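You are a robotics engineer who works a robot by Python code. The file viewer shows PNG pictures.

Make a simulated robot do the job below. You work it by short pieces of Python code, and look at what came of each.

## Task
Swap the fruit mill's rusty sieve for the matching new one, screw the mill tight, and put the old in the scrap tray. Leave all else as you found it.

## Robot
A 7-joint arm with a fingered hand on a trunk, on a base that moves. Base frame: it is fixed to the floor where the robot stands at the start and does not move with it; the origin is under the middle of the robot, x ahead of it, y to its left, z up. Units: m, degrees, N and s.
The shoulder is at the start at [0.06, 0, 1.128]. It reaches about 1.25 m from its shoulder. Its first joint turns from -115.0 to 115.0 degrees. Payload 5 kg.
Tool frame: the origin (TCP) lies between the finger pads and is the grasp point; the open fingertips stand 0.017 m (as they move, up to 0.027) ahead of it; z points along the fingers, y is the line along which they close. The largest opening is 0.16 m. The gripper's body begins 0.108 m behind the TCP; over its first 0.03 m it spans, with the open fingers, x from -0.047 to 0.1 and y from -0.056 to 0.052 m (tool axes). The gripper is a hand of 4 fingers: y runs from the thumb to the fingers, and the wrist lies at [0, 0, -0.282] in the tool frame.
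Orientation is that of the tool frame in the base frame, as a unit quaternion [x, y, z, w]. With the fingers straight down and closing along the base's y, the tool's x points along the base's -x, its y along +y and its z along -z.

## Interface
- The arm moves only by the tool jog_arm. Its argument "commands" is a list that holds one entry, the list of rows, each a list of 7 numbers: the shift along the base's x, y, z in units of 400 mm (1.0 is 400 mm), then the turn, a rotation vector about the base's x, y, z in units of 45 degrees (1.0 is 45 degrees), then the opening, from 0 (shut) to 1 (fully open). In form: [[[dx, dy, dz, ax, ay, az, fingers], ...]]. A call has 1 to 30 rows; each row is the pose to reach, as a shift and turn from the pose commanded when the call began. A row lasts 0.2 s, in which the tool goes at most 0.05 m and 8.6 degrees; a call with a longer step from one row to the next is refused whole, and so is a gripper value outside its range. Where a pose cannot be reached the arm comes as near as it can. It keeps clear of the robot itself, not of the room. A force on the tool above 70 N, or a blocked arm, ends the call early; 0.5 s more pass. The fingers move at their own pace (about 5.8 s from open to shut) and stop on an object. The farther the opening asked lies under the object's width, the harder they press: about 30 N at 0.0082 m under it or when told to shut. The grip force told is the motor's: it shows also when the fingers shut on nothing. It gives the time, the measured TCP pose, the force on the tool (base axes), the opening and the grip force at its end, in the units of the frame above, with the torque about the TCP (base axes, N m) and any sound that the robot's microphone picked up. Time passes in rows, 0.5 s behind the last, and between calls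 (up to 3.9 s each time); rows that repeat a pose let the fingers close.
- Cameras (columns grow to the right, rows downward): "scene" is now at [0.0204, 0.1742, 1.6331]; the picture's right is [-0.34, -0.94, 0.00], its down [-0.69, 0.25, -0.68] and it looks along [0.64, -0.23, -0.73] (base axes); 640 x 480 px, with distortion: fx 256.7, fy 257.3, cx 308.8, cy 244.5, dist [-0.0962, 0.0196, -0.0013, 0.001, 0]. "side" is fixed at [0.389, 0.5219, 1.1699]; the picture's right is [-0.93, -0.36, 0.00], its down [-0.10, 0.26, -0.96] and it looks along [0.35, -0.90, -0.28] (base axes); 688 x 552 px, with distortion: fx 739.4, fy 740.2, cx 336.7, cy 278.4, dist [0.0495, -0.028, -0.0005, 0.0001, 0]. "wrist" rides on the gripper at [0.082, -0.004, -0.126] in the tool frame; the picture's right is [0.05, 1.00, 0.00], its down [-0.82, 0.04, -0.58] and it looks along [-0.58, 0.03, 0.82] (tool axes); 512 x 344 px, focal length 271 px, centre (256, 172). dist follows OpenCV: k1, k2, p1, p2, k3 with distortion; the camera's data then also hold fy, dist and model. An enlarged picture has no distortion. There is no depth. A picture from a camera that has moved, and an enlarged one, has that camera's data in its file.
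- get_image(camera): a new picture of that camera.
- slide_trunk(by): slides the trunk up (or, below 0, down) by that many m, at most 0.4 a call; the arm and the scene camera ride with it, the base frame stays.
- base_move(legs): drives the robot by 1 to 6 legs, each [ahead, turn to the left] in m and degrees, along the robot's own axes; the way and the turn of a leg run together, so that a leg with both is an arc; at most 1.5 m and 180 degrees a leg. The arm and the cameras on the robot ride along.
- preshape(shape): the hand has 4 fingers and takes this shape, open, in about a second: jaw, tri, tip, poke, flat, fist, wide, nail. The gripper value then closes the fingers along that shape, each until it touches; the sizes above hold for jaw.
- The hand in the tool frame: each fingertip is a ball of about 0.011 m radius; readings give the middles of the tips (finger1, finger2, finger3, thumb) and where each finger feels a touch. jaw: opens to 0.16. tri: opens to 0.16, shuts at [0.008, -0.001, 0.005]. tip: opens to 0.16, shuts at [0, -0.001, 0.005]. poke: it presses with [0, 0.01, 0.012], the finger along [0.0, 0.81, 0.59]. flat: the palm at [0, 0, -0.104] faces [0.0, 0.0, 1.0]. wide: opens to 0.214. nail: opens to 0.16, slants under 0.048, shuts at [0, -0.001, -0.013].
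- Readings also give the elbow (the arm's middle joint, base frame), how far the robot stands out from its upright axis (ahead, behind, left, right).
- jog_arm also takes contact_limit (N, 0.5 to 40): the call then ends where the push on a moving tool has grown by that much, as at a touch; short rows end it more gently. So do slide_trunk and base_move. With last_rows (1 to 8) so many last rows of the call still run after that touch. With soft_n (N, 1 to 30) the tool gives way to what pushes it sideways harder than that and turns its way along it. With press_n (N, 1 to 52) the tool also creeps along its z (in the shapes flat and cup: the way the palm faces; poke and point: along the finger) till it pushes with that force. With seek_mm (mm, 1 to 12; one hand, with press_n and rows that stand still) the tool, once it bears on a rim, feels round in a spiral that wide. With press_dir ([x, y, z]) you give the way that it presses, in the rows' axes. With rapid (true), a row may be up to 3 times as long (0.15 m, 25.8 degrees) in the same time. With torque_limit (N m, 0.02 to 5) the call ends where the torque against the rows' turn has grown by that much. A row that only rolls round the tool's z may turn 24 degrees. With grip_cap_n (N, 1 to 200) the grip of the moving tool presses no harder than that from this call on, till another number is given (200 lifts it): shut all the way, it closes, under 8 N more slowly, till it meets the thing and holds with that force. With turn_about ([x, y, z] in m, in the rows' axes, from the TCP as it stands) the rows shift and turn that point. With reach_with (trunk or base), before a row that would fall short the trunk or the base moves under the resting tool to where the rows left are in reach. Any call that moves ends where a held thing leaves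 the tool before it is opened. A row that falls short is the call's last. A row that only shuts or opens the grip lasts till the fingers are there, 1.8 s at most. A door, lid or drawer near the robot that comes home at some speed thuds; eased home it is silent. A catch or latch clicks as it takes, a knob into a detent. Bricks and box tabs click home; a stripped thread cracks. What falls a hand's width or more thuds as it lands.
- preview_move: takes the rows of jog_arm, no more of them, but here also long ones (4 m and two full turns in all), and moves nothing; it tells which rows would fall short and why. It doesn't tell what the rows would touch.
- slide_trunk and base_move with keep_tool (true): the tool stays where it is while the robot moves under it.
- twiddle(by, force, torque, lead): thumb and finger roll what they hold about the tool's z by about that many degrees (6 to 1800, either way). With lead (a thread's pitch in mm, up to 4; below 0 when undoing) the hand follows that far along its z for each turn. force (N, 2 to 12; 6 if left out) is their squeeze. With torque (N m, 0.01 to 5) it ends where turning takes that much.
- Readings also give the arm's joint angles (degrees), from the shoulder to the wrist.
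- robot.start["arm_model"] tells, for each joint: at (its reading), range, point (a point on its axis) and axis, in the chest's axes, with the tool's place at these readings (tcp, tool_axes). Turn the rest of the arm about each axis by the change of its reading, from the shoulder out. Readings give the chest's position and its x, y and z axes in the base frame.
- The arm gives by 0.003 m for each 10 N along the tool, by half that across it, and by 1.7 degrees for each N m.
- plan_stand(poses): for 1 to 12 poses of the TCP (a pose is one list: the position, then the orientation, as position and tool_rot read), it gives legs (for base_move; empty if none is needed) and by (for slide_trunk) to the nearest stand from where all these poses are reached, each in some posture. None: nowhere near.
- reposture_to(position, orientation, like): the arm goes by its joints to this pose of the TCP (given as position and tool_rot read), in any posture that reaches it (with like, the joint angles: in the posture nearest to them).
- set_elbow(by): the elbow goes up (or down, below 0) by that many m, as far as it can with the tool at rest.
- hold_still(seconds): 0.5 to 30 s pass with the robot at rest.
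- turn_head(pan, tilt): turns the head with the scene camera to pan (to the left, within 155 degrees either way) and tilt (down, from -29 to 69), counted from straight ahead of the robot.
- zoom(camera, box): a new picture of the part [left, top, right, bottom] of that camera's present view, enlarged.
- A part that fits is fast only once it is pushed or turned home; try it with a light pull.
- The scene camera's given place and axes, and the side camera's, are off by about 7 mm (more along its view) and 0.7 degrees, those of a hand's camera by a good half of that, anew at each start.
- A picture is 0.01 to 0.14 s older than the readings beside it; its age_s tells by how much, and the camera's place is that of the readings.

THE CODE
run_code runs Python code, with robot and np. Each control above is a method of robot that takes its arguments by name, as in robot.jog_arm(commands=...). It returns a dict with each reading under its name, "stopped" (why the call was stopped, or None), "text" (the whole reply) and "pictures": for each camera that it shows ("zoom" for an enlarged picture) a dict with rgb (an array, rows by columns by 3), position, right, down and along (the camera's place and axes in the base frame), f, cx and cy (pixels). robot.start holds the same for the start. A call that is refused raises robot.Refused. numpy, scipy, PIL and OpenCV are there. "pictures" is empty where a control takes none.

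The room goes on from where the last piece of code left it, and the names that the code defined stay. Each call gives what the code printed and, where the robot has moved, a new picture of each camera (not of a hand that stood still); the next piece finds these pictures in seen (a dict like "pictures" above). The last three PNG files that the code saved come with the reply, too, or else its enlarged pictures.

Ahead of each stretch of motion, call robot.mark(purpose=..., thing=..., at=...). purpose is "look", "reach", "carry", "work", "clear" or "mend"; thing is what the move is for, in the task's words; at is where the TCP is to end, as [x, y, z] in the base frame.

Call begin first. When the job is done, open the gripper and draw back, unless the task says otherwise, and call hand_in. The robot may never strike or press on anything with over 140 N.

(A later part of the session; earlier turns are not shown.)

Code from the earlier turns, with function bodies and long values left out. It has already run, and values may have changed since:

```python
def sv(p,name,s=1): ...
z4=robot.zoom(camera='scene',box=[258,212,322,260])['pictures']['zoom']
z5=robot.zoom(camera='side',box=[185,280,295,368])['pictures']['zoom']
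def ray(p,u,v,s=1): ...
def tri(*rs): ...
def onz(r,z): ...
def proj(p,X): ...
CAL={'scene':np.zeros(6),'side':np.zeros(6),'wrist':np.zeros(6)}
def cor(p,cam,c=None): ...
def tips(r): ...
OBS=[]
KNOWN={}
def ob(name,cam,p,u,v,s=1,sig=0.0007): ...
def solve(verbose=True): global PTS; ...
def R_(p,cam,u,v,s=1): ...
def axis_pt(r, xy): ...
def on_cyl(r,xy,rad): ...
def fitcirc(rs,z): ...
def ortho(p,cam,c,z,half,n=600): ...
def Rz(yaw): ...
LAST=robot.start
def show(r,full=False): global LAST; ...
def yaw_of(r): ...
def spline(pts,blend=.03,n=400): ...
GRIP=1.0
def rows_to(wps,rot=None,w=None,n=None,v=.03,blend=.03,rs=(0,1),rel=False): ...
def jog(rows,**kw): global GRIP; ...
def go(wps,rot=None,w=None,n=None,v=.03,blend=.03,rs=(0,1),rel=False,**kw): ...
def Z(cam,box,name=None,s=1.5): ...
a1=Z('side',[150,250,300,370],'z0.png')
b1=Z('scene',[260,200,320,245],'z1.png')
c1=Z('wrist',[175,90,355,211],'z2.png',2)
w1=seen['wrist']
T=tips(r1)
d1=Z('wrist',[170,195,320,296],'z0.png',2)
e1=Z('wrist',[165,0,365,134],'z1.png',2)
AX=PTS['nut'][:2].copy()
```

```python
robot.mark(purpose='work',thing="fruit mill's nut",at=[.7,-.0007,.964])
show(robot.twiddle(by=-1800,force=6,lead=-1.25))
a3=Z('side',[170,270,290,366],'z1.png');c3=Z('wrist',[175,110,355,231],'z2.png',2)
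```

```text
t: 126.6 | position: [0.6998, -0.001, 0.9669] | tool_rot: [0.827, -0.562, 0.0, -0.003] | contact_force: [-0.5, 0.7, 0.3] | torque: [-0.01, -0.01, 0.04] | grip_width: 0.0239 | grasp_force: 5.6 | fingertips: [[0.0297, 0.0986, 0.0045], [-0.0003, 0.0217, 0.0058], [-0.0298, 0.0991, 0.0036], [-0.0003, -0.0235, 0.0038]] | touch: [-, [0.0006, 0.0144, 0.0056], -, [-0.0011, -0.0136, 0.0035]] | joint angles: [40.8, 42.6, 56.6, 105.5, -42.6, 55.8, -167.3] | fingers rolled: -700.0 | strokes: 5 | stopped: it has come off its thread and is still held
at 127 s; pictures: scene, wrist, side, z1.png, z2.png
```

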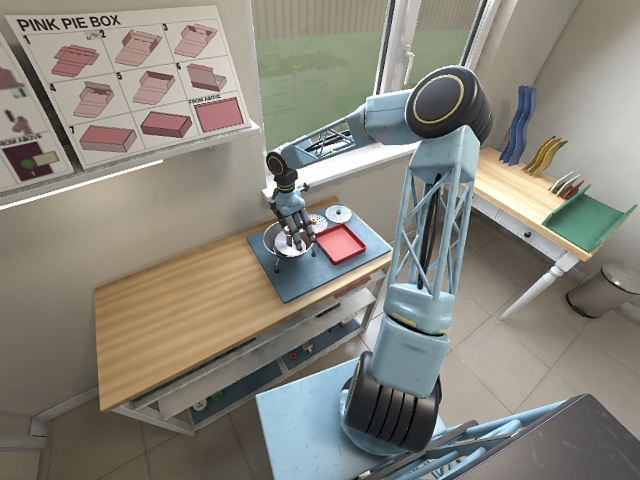

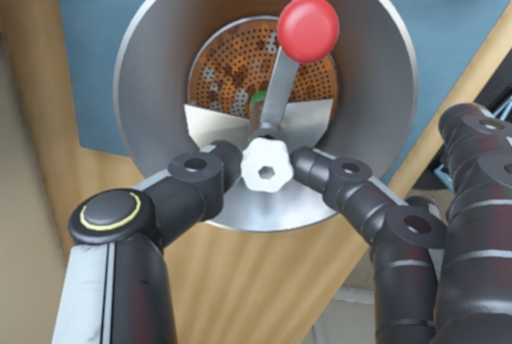

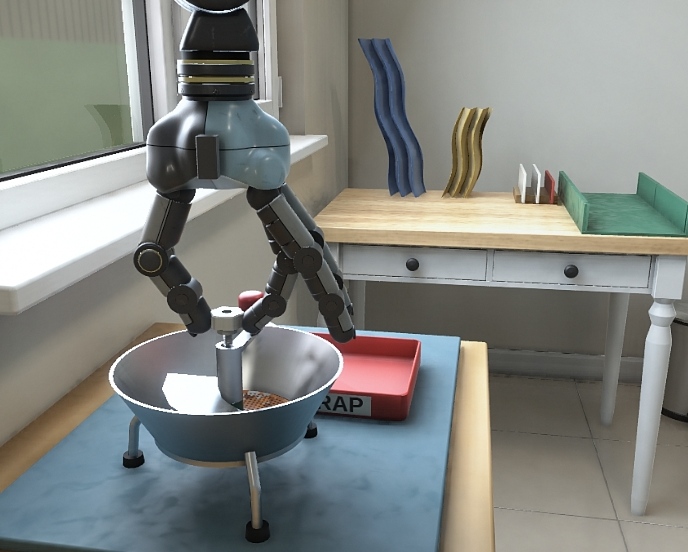

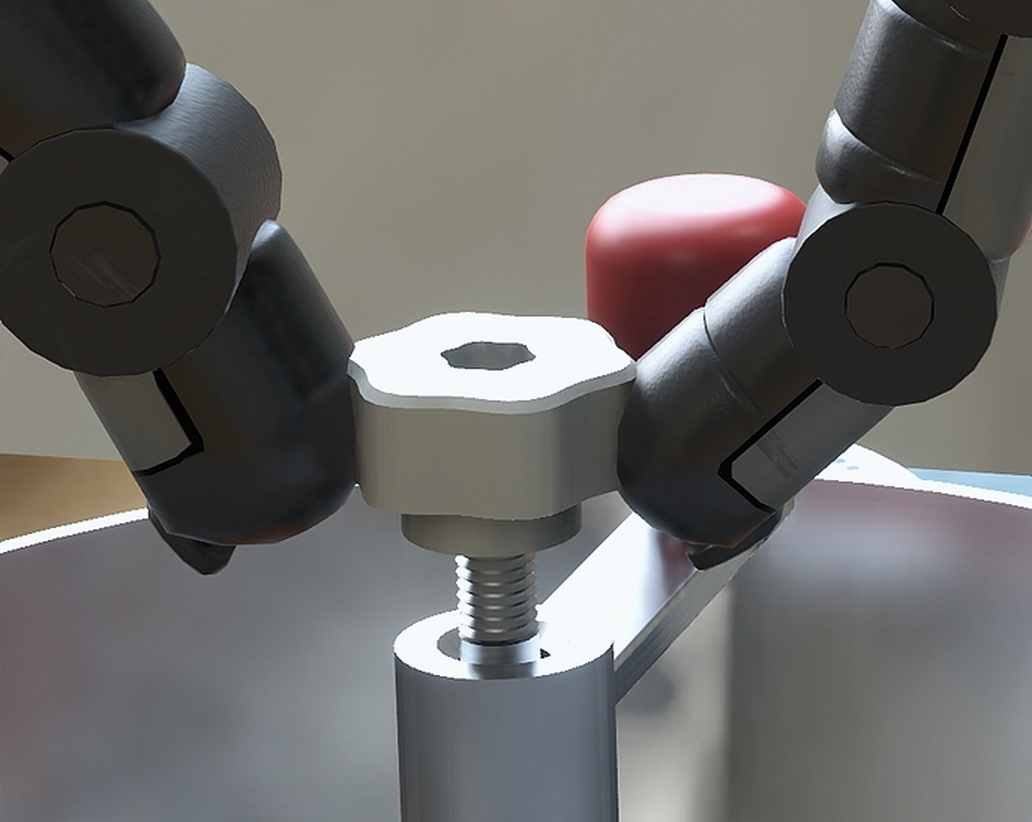

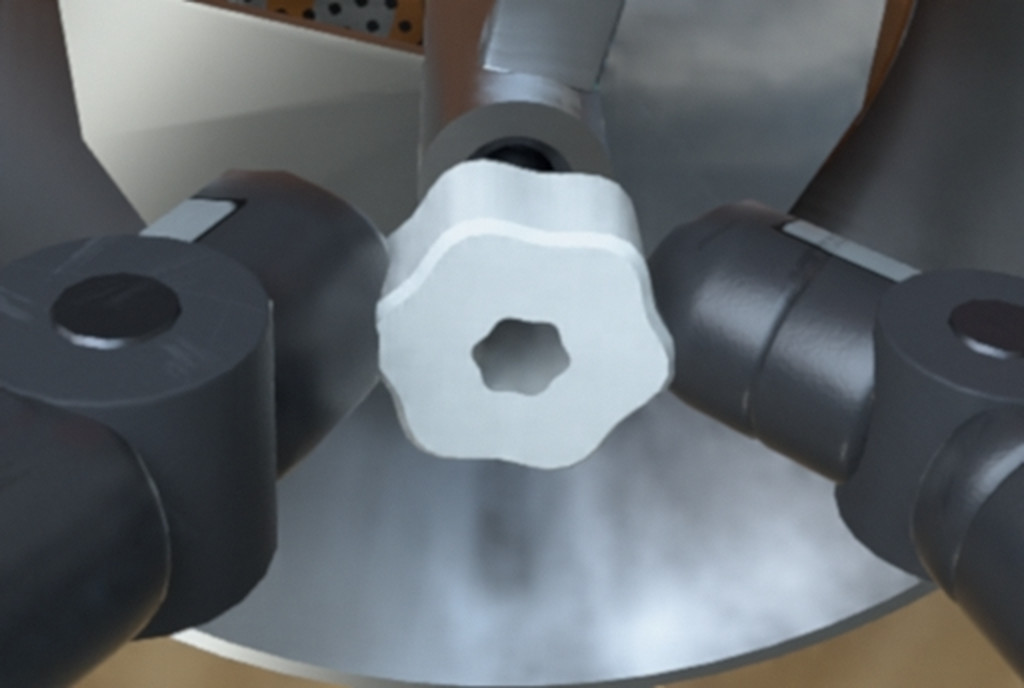

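```python
r_off=LAST;c_off=c3
print(yaw_of(LAST),tri(R_(a3,'side',487,355,1.5),R_(c3,'wrist',521,356,2)),on_cyl(R_(a3,'side',492,555,1.5),AX,.009))
robot.mark(purpose='carry',thing="fruit mill's nut",at=[.533,.035,.833])
p=LAST['position']
go([[p[0],p[1],1.01],[.533,.035,1.01],[.533,.035,.842]],rot=Rz(0),w=0,n=30,blend=[.025,.05],rs=(.06,.8),grip_cap_n=6)
a4=Z('side',[330,440,470,552],'z1.png');c4=Z('wrist',[175,110,355,231],'z2.png',2)
print(robot.get_image(camera='side').keys())
```

```text
[ -0.2844  -0.1932 111.6032] (array([0.6981, 0.0016, 0.9694]), [0.0002, 0.0002]) [0.6956 0.007  0.9505]
t: 133.1 | position: [0.5336, 0.0368, 0.8414] | tool_rot: [-0.003, 1.0, 0.001, -0.001] | contact_force: [0.3, -0.3, -0.6] | torque: [0.01, 0.0, 0.02] | grip_width: 0.0239 | grasp_force: 6.0 | fingertips: [[0.0297, 0.0986, 0.0045], [-0.0003, 0.0217, 0.0058], [-0.0298, 0.0991, 0.0036], [-0.0003, -0.0235, 0.0038]] | touch: [-, [0.0006, 0.0145, 0.0066], -, [-0.0014, -0.0126, 0.0036]] | joint angles: [17.6, 31.4, 25.1, 131.5, -33.7, 23.3, -54.7] | joints allow a turn about the tool's z of: [320.0, -150.0]
dict_keys(['stopped', 'text', 'taken', 'pictures'])
at 133 s; pictures: scene, wrist, side, z1.png, z2.png
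```

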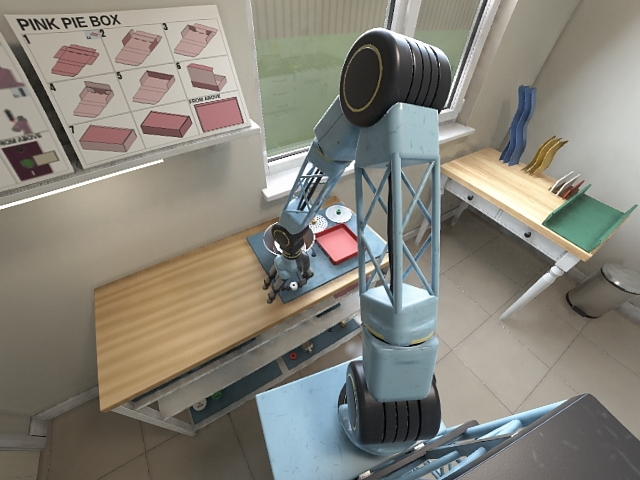

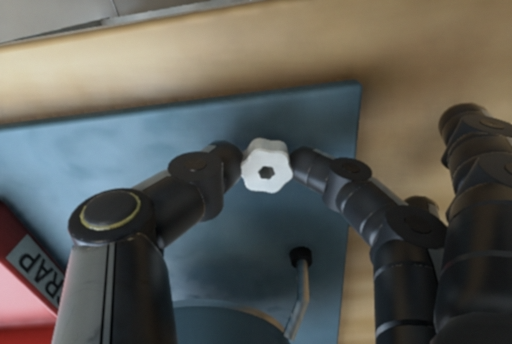

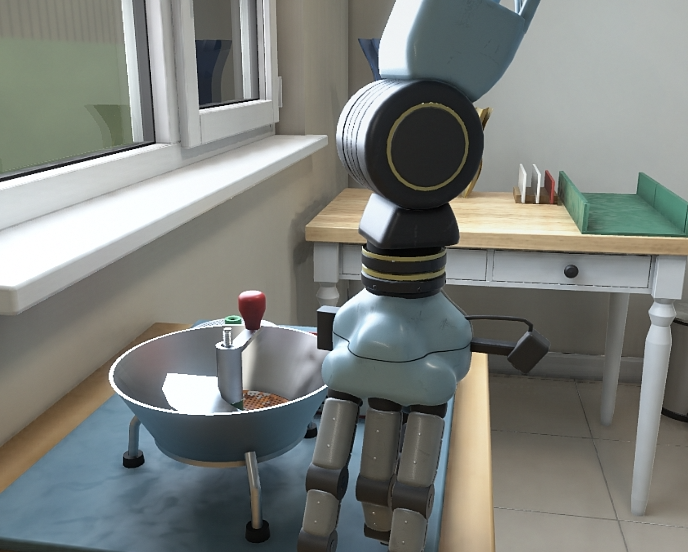

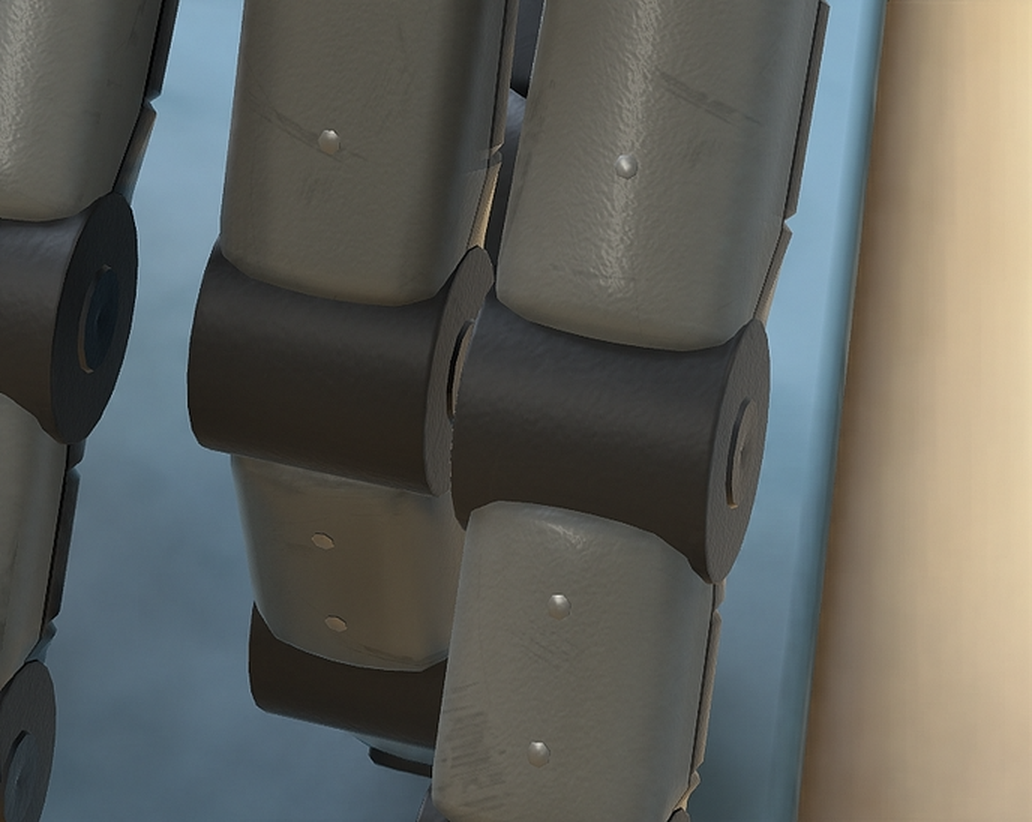

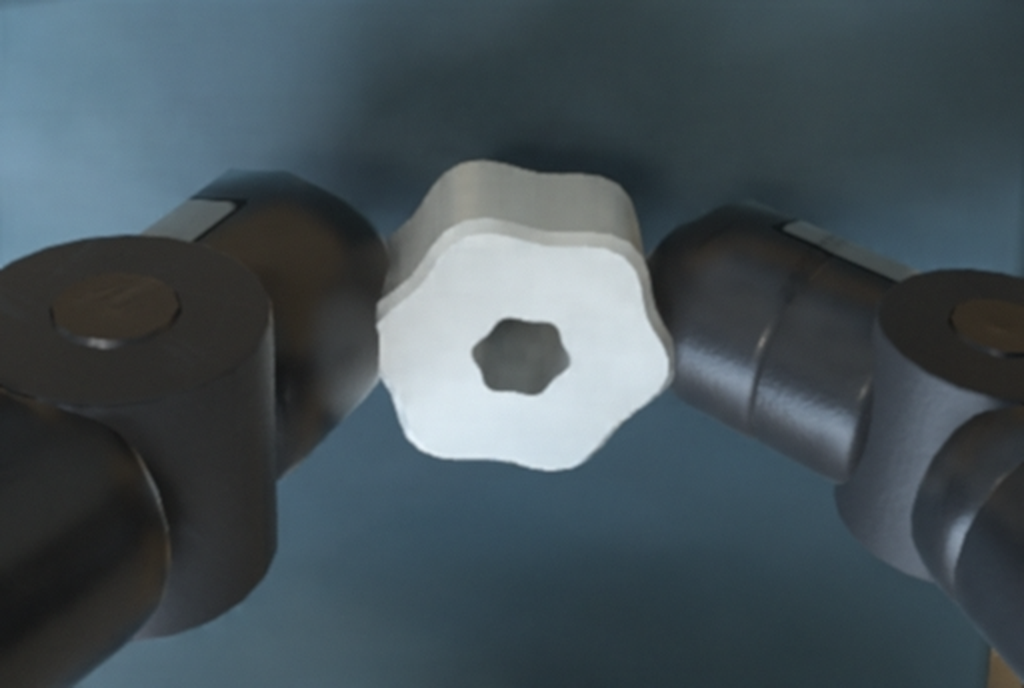

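```python
def lin(d,n,g=None):
    g=GRIP if g is None else g
    return [[float(d[0]*i/n/.4),float(d[1]*i/n/.4),float(d[2]*i/n/.4),0,0,0,g] for i in range(1,n+1)]
jog(lin([0,0,-.014],10),contact_limit=2.5)
Z('side',[185,290,295,378],'z0.png');a5=Z('side',[205,318,255,358],'z1.png');b5=Z('scene',[270,265,320,303],'z2.png')
```

```text
t: 135.1 | position: [0.5327, 0.0362, 0.8327] | tool_rot: [-0.004, 1.0, 0.0, -0.001] | contact_force: [0.0, -0.5, 1.1] | torque: [-0.03, -0.03, 0.01] | grip_width: 0.0241 | grasp_force: 5.5 | fingertips: [[0.0297, 0.0986, 0.0045], [-0.0003, 0.0217, 0.0058], [-0.0298, 0.0991, 0.0036], [-0.0003, -0.0235, 0.0038]] | touch: [-, [0.0013, 0.0143, 0.0063], -, [-0.0004, -0.015, 0.006]] | joint angles: [16.8, 32.2, 24.0, 131.4, -34.6, 22.4, -54.0] | joints allow a turn about the tool's z of: [320.0, -150.0] | stopped in row 8: the force on the tool changed by as much as was asked; the commanded pose now lies on the row's line, as far along as the tool got
at 135 s; pictures: scene, wrist, side, z0.png, z1.png, z2.png
```

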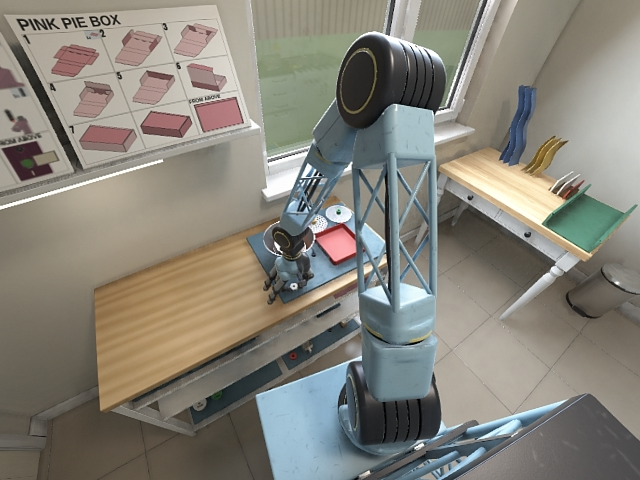

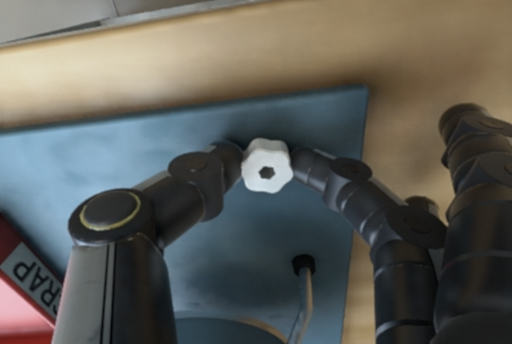

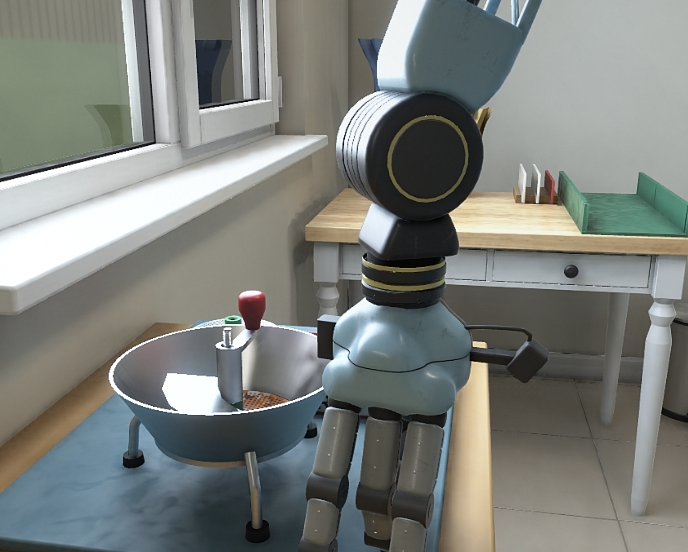

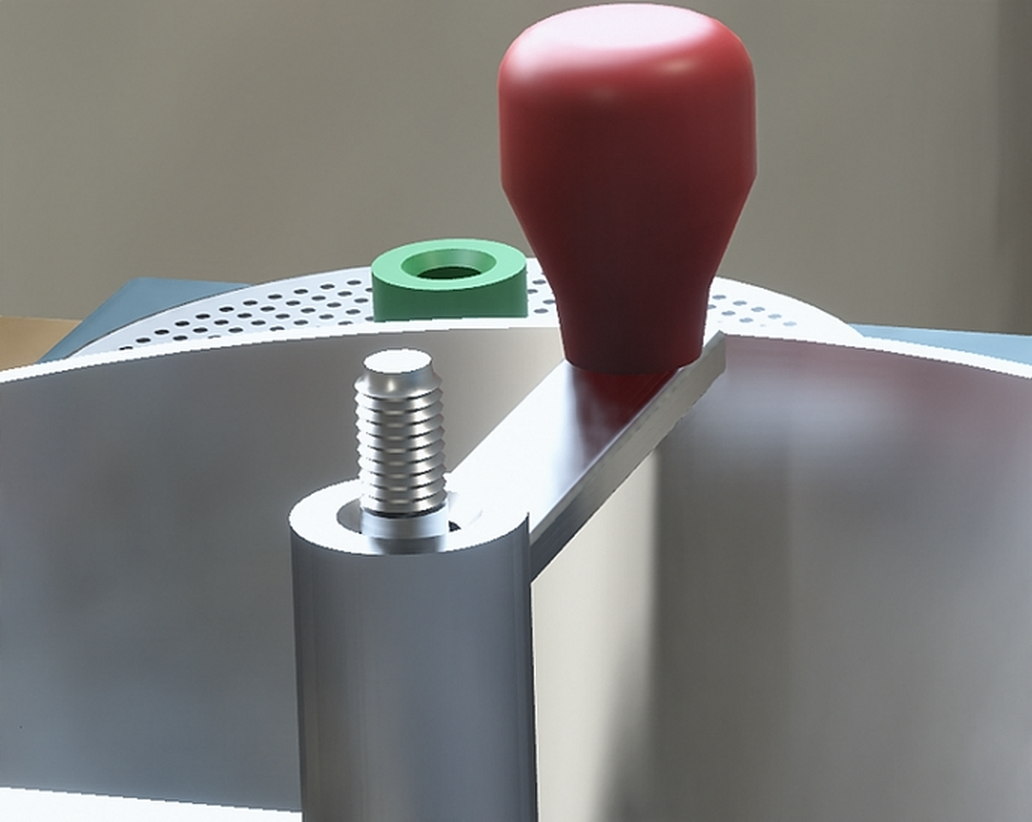

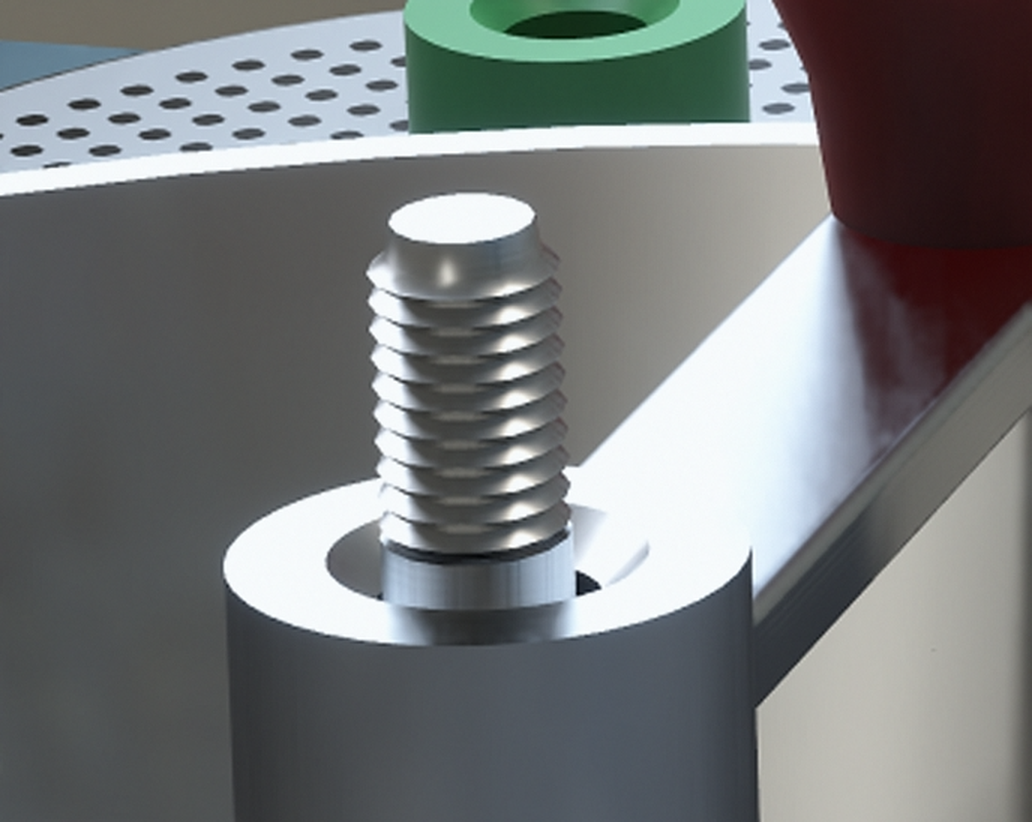

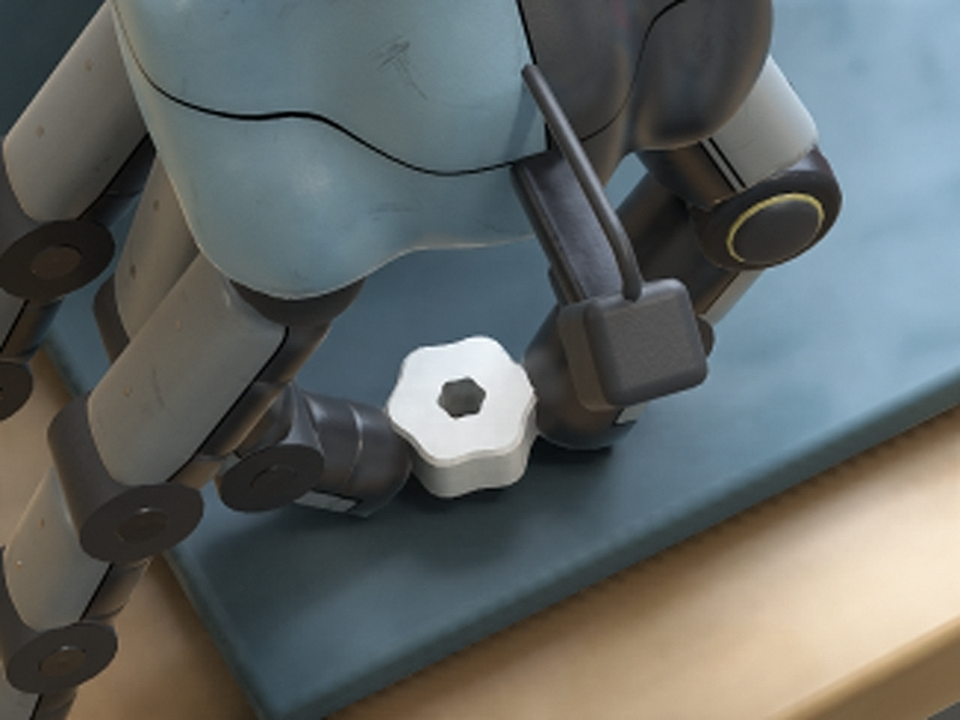

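```python
r_nutdown=LAST
print('spindle top',axis_pt(R_(a5,'side',462,218,1.5),AX),'tube top',axis_pt(R_(a5,'side',488,556,1.5),AX))
bw=[None,(864,592),(868,427),(802,266),(667,152),(493,115),(331,160),(221,268),(178,407)]
bs=[(374,284),(302,336),(258,413),(255,497),(291,570),(364,626),(457,652),(553,646),(635,614)]
BL=[]
for i,(w_,s_) in enumerate(zip(bw,bs)):
    rw=R_(c1,'wrist',828,301,2) if w_ is None else R_(e1,'wrist',*w_,2)
    X,e=tri(rw,R_(z4,'scene',*s_,1.5));d=X[:2]-AX;BL.append(X)
    print(i,X,e,round(np.hypot(*d),4),round(np.degrees(np.arctan2(d[1],d[0])),1))
X,e=tri(R_(e1,'wrist',433,464,2),R_(z4,'scene',514,531,1.5));d=X[:2]-AX;print('inner low',X,e,np.hypot(*d),np.degrees(np.arctan2(d[1],d[0])))
X,e=tri(R_(z5,'side',725,462,1.5),R_(z4,'scene',738,276,1.5));d=X[:2]-AX;print('arm tip low',X,e,np.hypot(*d),np.degrees(np.arctan2(d[1],d[0])))
```

```text
spindle top (np.float64(0.9529), -0.0001) tube top (np.float64(0.9378), -0.0005)
0 [0.7588 0.0083 0.9044] [0.0003, 0.0003] 0.0596 8.8
1 [0.7478 0.0317 0.9025] [0.0004, 0.0004] 0.0579 34.2
2 [0.7298 0.0488 0.8961] [0.0, 0.0] 0.058 58.9
3 [0.7058 0.0566 0.8904] [0.0002, 0.0002] 0.0578 84.1
4 [0.6804 0.0536 0.8873] [0.0001, 0.0001] 0.0579 109.7
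5 [0.6589 0.04   0.8834] [0.0004, 0.0004] 0.0579 135.1
6 [0.6453 0.0192 0.8802] [0.0006, 0.0006] 0.0582 159.9
7 [ 0.6422 -0.0054  0.8764] [0.0004, 0.0004] 0.0579 -175.5
8 [ 0.6502 -0.0301  0.8708] [0.0002, 0.0002] 0.0577 -149.5
inner low [ 0.6893 -0.0085  0.8703] [0.0004, 0.0004] 0.01307162627863441 -144.29452465997082
arm tip low [ 0.7078 -0.0792  0.925 ] [0.0006, 0.0006] 0.07870464081400112 -84.24284300799907
at 135 s; pictures: none, as the robot has not moved
```

```python
from scipy.spatial import ConvexHull
def pol(r,a,z): return [r*np.cos(np.radians(a)),r*np.sin(np.radians(a)),z]
CP=[];CN=[]
for k in range(9):
    z=.905-.00425*k-.0008-.887
    CP+=[pol(.058,9.5+25*k,z),pol(.012,9.5+25*k,z)];CN+=[f'P{k}',f'Q{k}']
for a in range(0,360,30): CP+=[pol(.011,a,0),pol(.011,a,.0508)];CN+=[f'tb{a}',f'tt{a}']
ua=np.array(pol(1,-80.5,0));va=np.array(pol(1,9.5,0))
for s in (-1,1): CP.append(ua*.078+va*.007*s+[0,0,.038]);CN.append(f'arm{s}')
for a in range(0,360,45):
    for z in (.061,.075): CP.append(ua*.07+pol(.013,a,z));CN.append(f'kn{a}_{z}')
CP=np.array(CP);H=ConvexHull(CP)
for com in [(0,0,.02),(0,0,.03),ua*.006+[-.001,0,.027],ua*.02+[-.002,0,.033],-ua*.01+[-.003,0,.012]]:
    print('com',np.array(com))
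    for s,e in zip(H.simplices,H.equations):
        n=e[:3]
        if n[2]>0: continue
        h=-(n@com+e[3]);q=np.array(com)+h*n;A=CP[s];w=np.linalg.lstsq(np.r_[A.T,np.ones((1,3))],np.r_[q,1],rcond=None)[0]
        if w.min()>-.03: print('  ',[CN[i] for i in s],'tilt',round(np.degrees(np.arccos(-n[2])),1),'az',round(np.degrees(np.arctan2(n[1],n[0])),1),'h',round(h,4),w)
```

```text
com [0.   0.   0.02]
   ['Q8', 'arm1', 'P0'] tilt 38.9 az -39.7 h 0.026 [0.5898 0.1273 0.2829]
   ['Q8', 'P1', 'P0'] tilt 26.5 az 2.2 h 0.0282 [0.6538 0.0439 0.3023]
com [0.   0.   0.03]
   ['kn315_0.061', 'arm1', 'P0'] tilt 85.3 az -24.7 h 0.0488 [0.0654 0.2835 0.6511]
   ['Q8', 'arm1', 'P0'] tilt 38.9 az -39.7 h 0.0337 [0.5055 0.1792 0.3153]
   ['Q8', 'P1', 'P0'] tilt 26.5 az 2.2 h 0.0371 [0.599  0.0139 0.3872]
com [-0.     -0.0059  0.027 ]
   ['Q8', 'arm1', 'P0'] tilt 38.9 az -39.7 h 0.029 [0.514  0.2249 0.2611]
com [ 0.0013 -0.0197  0.033 ]
   ['kn315_0.061', 'arm1', 'P0'] tilt 85.3 az -24.7 h 0.0397 [0.0601 0.4754 0.4645]
   ['Q8', 'arm1', 'P0'] tilt 38.9 az -39.7 h 0.0275 [0.4093 0.3985 0.1922]
com [-0.0047  0.0099  0.012 ]
   ['Q8', 'arm1', 'P0'] tilt 38.9 az -39.7 h 0.0259 [ 0.7375 -0.0151  0.2776]
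   ['P2', 'Q8', 'P3'] tilt 20.6 az 45.3 h 0.0216 [0.2252 0.6399 0.1348]
   ['P2', 'Q8', 'P1'] tilt 23.3 az 23.9 h 0.0218 [ 0.3462  0.6557 -0.002 ]
at 135 s; pictures: none, as the robot has not moved
```

```python
robot.mark(purpose='clear',thing="fruit mill's nut",at=[.533,.036,.87])
g=.038/.16
jog([[0,0,0,0,0,0,g]]+[[0,0,z/.4,0,0,0,g] for z in (.004,.014,.028,.037)])
cN=Z('wrist',[175,70,355,191],'z0.png',2);bN=Z('scene',[270,265,320,303],'z1.png')
robot.mark(purpose='reach',thing="fruit mill's crank",at=[.7004,-.0004,.932])
show(robot.preshape(shape='jaw'));GRIP=1.0
go([[.54,.036,1.03],[.7004,-.0004,1.03],[.7004,-.0004,.975]],rot=Rz(-50),w=.038,n=25,blend=[.06,.04],rs=(.25,.8))
a6=Z('side',[150,260,300,380]);c6=Z('wrist',[175,80,355,201],'z2.png',2)
```

```text
t: 137.4 | position: [0.533, 0.0366, 0.8697] | tool_rot: [-0.004, 1.0, 0.001, -0.001] | contact_force: [0.1, -0.2, -0.1] | torque: [0.03, 0.01, 0.01] | grip_width: 0.0384 | grasp_force: 0.0 | fingertips: [[0.0307, 0.1243, -0.0151], [0.0003, 0.0303, 0.007], [-0.0295, 0.1252, -0.015], [-0.0008, -0.0315, 0.0037]] | joint angles: [20.8, 28.3, 28.8, 131.4, -30.4, 26.6, -57.8] | joints allow a turn about the tool's z of: [320.0, -150.0]
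t: 138.3 | position: [0.5329, 0.0365, 0.8694] | tool_rot: [-0.003, 1.0, 0.001, -0.001] | contact_force: [-0.1, -0.3, -0.6] | torque: [-0.02, 0.0, 0.04] | grip_width: 0.1592 | grasp_force: 0.0 | fingertips: [[0.0303, 0.0942, 0.0042], [-0.0003, 0.0875, 0.0065], [-0.0308, 0.0912, 0.0057], [0.0004, -0.0877, 0.0062]] | joint angles: [20.8, 28.4, 28.7, 131.4, -30.4, 26.6, -57.8]
t: 143.8 | position: [0.7, 0.0011, 0.9737] | tool_rot: [0.424, 0.906, -0.003, 0.001] | contact_force: [-0.1, 0.3, 0.3] | torque: [0.0, 0.01, 0.01] | grip_width: 0.0376 | grasp_force: 0.0 | fingertips: [[0.0301, 0.0285, 0.006], [-0.0001, 0.0288, 0.0055], [-0.0301, 0.0287, 0.0055], [0.0004, -0.031, 0.0039]] | joint angles: [19.3, 30.8, 25.3, 105.1, -17.5, 47.9, -25.1] | joints allow a turn about the tool's z of: [260.0, -180.0]
at 144 s; pictures: scene, wrist, side, z0.png, z1.png, z2.png
```

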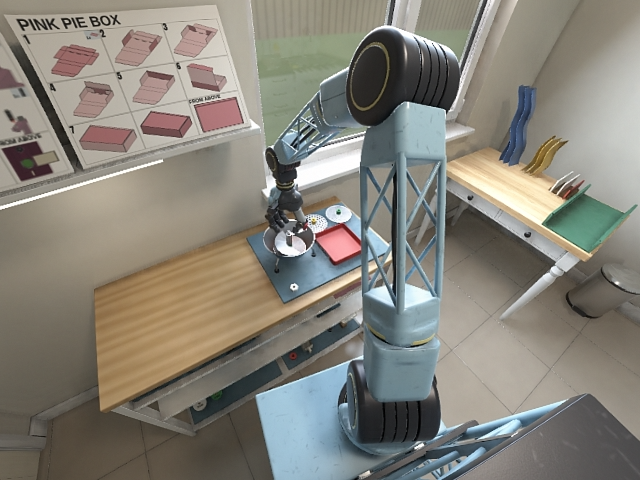

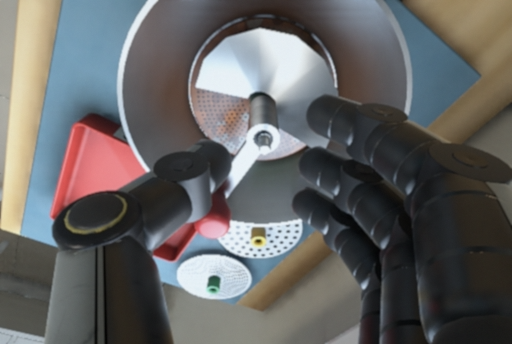

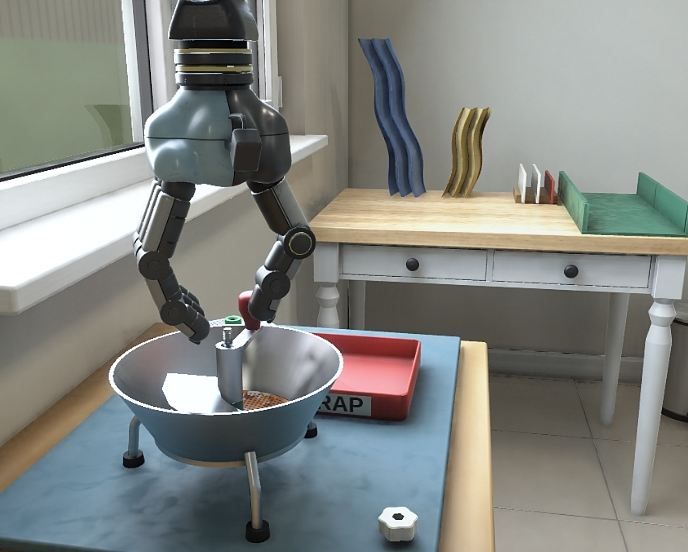

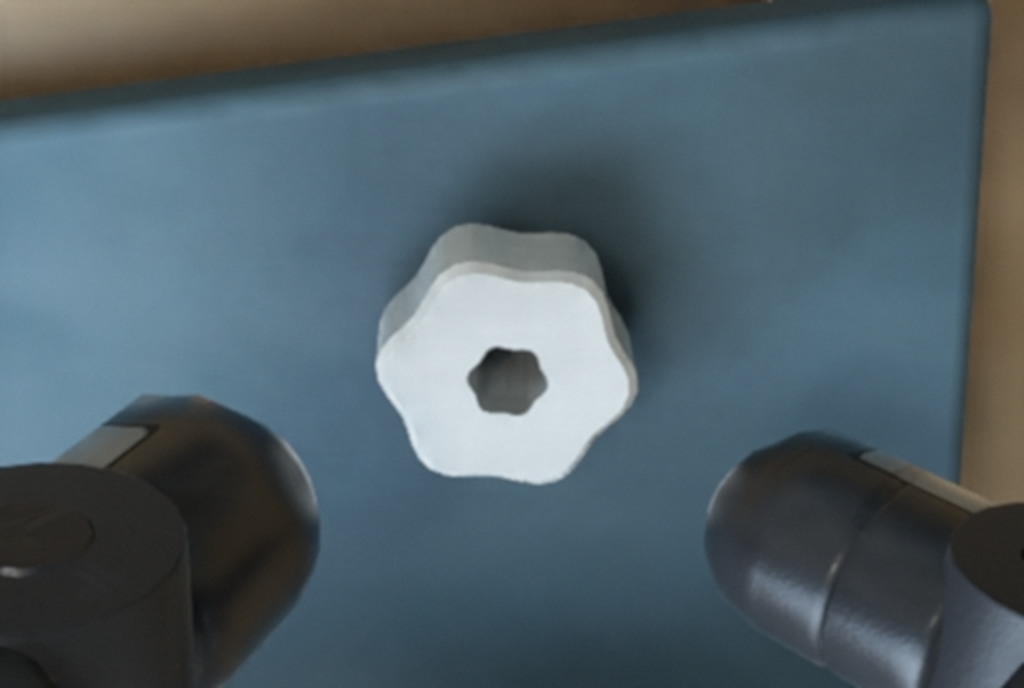

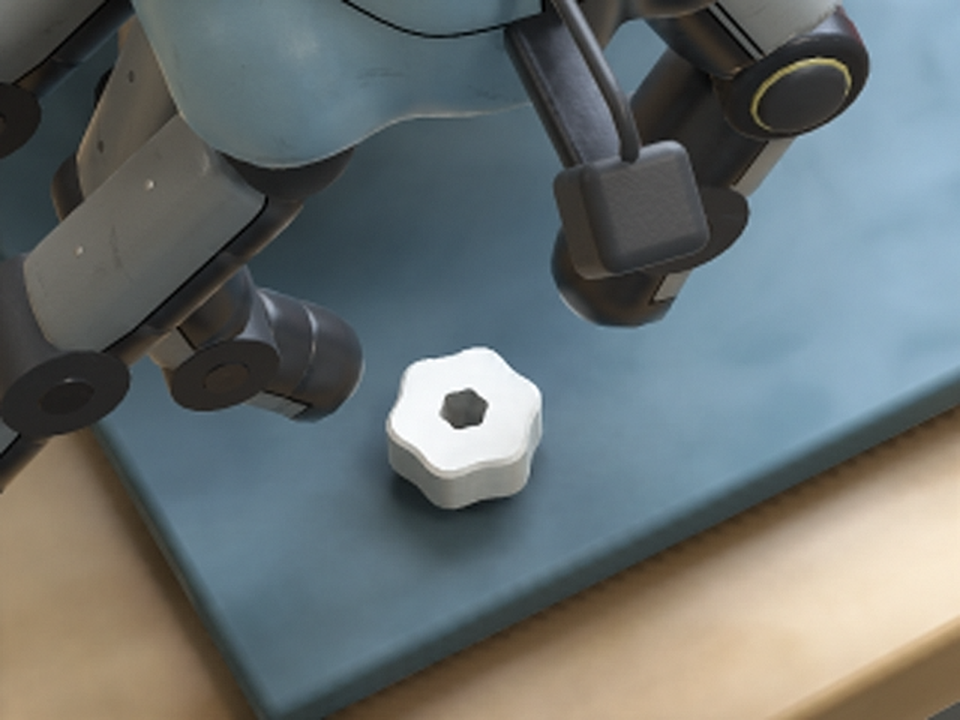

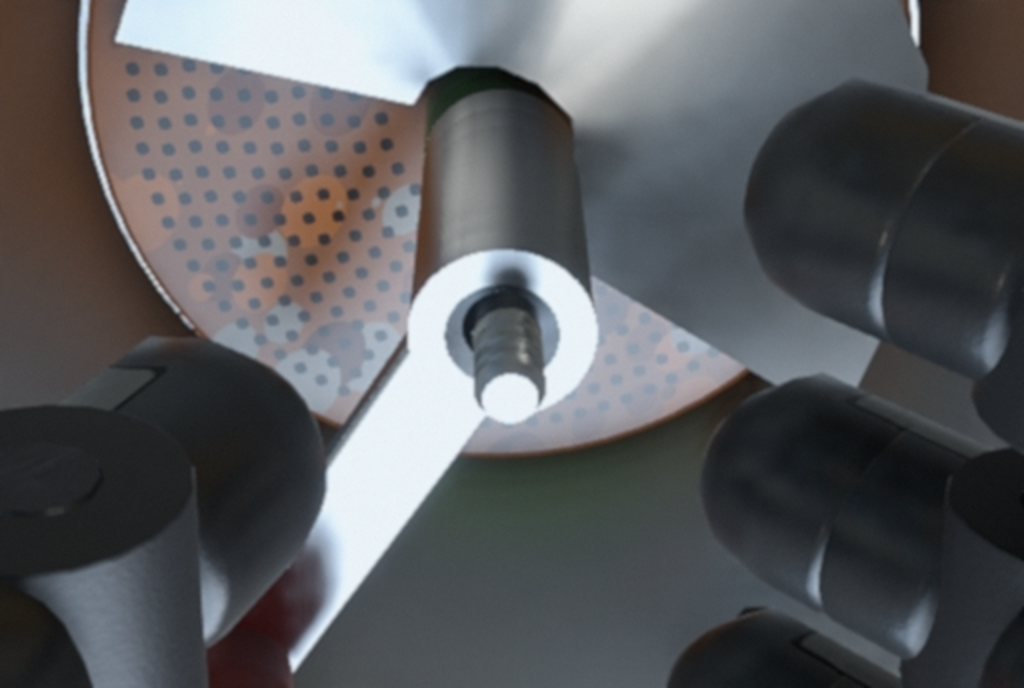

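```python
aN=Z('side',[360,490,438,552],'z0.png');b6=Z('scene',[268,218,312,251],'z1.png')
print(onz(R_(c6,'wrist',503,331,2),.9378),onz(R_(c6,'wrist',510,398,2),.9529))
```

```text
[ 0.6996 -0.001   0.9378] [ 0.7    -0.0007  0.9529]
at 144 s; pictures: z0.png, z1.png
```

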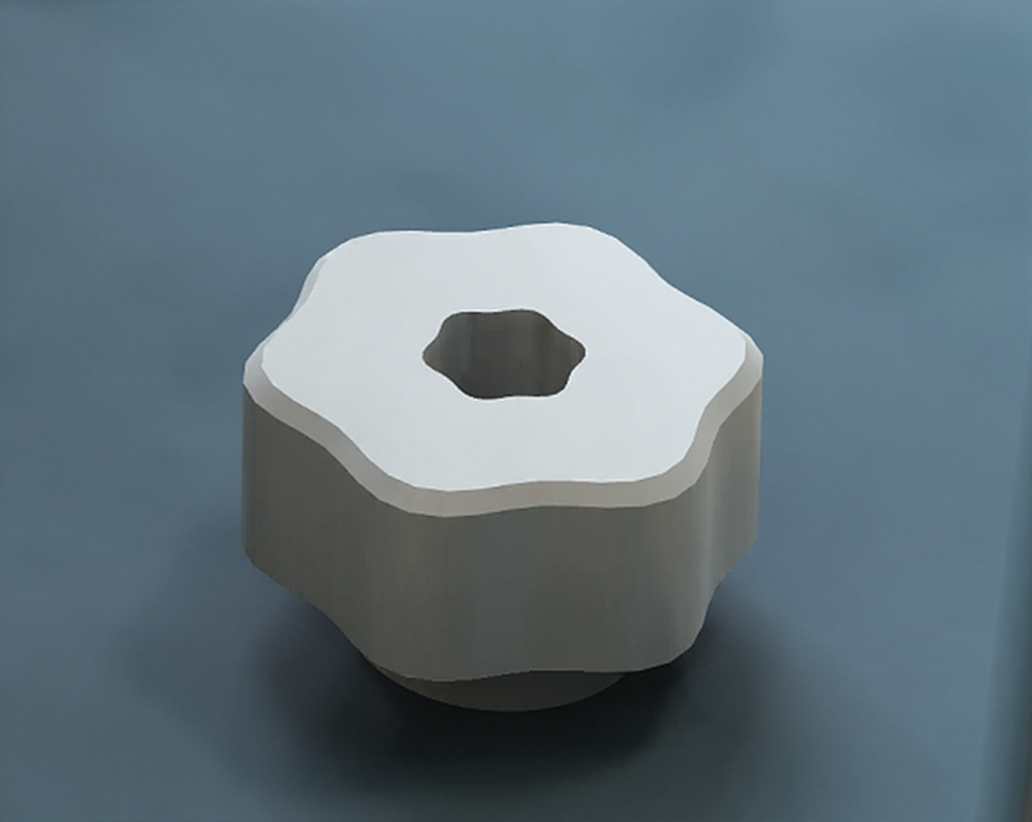

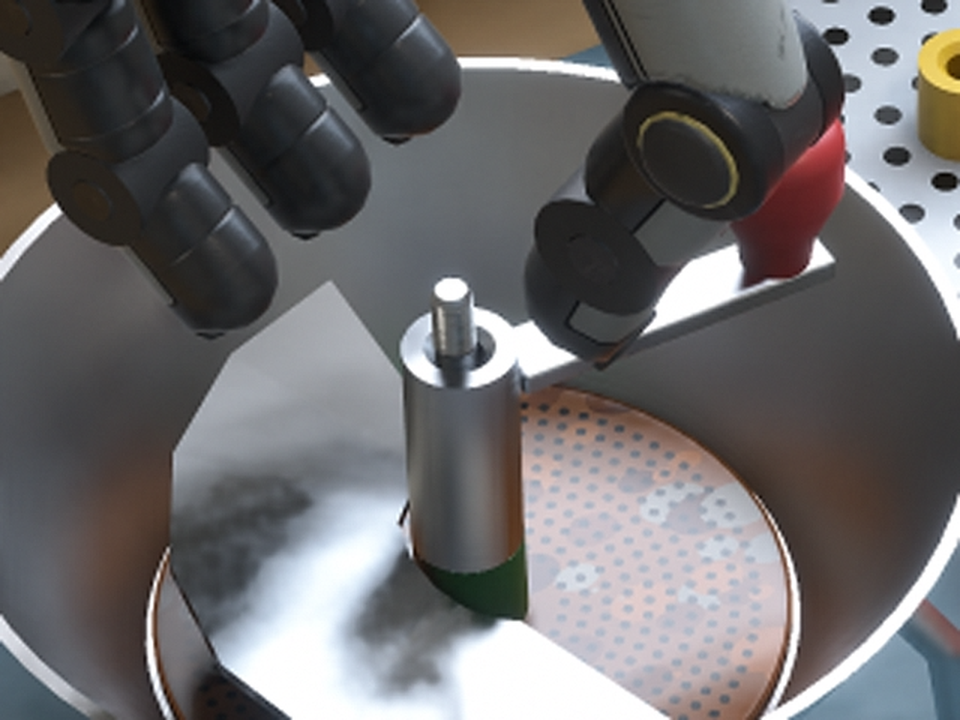

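```python
ob('nutoff','side',a3,487,355,1.5,.0005);ob('nutoff','wrist',c_off,521,356,2,.0005)
ob('nutmat','side',aN,504,354,1.5,.0005);ob('nutmat','wrist',cN,507,381,2,.0005);ob('nutmat','scene',bN,464,409,1.5,.0007)
ob('spin','side',a5,462,218,1.5,.0005);ob('spin','wrist',c6,510,398,2,.0005);ob('spin','scene',b6,452,289,1.5,.0007)
solve(False);print({k:PTS[k] for k in ('nut','nutoff','nutmat','spin','green')});print(CAL)
AX=PTS['spin'][:2].copy()
go([[AX[0]+.0003,AX[1]+.0002,.932]],rot=Rz(-50),w=.034,n=6)
r=jog([[0,0,0,0,0,0,0]]*2,grip_cap_n=18)
r_cr=LAST;print(yaw_of(LAST))
a7=Z('side',[150,280,300,400],'z0.png');c7=Z('wrist',[150,20,400,300],'z1.png',2)
```

```text
{'nut': array([ 0.6997, -0.0007,  0.9574]), 'nutoff': array([0.6983, 0.0013, 0.9695]), 'nutmat': array([0.5339, 0.0343, 0.8319]), 'spin': array([ 0.6997, -0.0007,  0.9531]), 'green': array([ 0.8642, -0.2945,  0.8476])}
{'scene': array([ 0.0002,  0.0064, -0.0051,  0.0055,  0.0044,  0.0032]), 'side': array([ 0.0003, -0.0053,  0.0003, -0.0018, -0.    ,  0.0015]), 'wrist': array([ 0.0005, -0.0039,  0.0038, -0.0051, -0.0035,  0.0005])}
t: 145.4 | position: [0.7003, -0.0023, 0.9336] | tool_rot: [0.422, 0.907, -0.001, -0.001] | contact_force: [0.3, -0.4, -0.1] | torque: [-0.04, -0.01, -0.01] | grip_width: 0.0346 | grasp_force: 0.1 | fingertips: [[0.0296, 0.027, 0.0063], [-0.0001, 0.0269, 0.0055], [-0.0304, 0.0266, 0.0055], [-0.0008, -0.0289, 0.0035]] | joint angles: [18.6, 33.9, 23.9, 106.1, -18.9, 44.0, -24.6] | joints allow a turn about the tool's z of: [260.0, -180.0]
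t: 148.1 | position: [0.7003, -0.0028, 0.9333] | tool_rot: [0.422, 0.907, -0.001, -0.001] | contact_force: [-1.8, -1.5, -0.2] | mean force: [-0.35, -0.12, 0.06] | torque: [0.05, -0.03, 0.02] | grip_width: 0.0085 | grasp_force: 18.2 | fingertips: [[0.0296, -0.003, 0.0017], [0.0004, 0.0209, 0.0065], [-0.0307, 0.0035, 0.0034], [0.0001, -0.0187, 0.003]] | touch: [-, [-0.0004, 0.013, 0.006], [-0.025, -0.0049, 0.0038], [-0.0019, -0.0083, 0.0028]] | joint angles: [18.7, 33.9, 23.9, 106.2, -18.9, 43.9, -24.7] | joints allow a turn about the tool's z of: [260.0, -180.0]
[ -0.1522   0.0555 -49.9024]
at 148 s; pictures: scene, wrist, side, z0.png, z1.png
```

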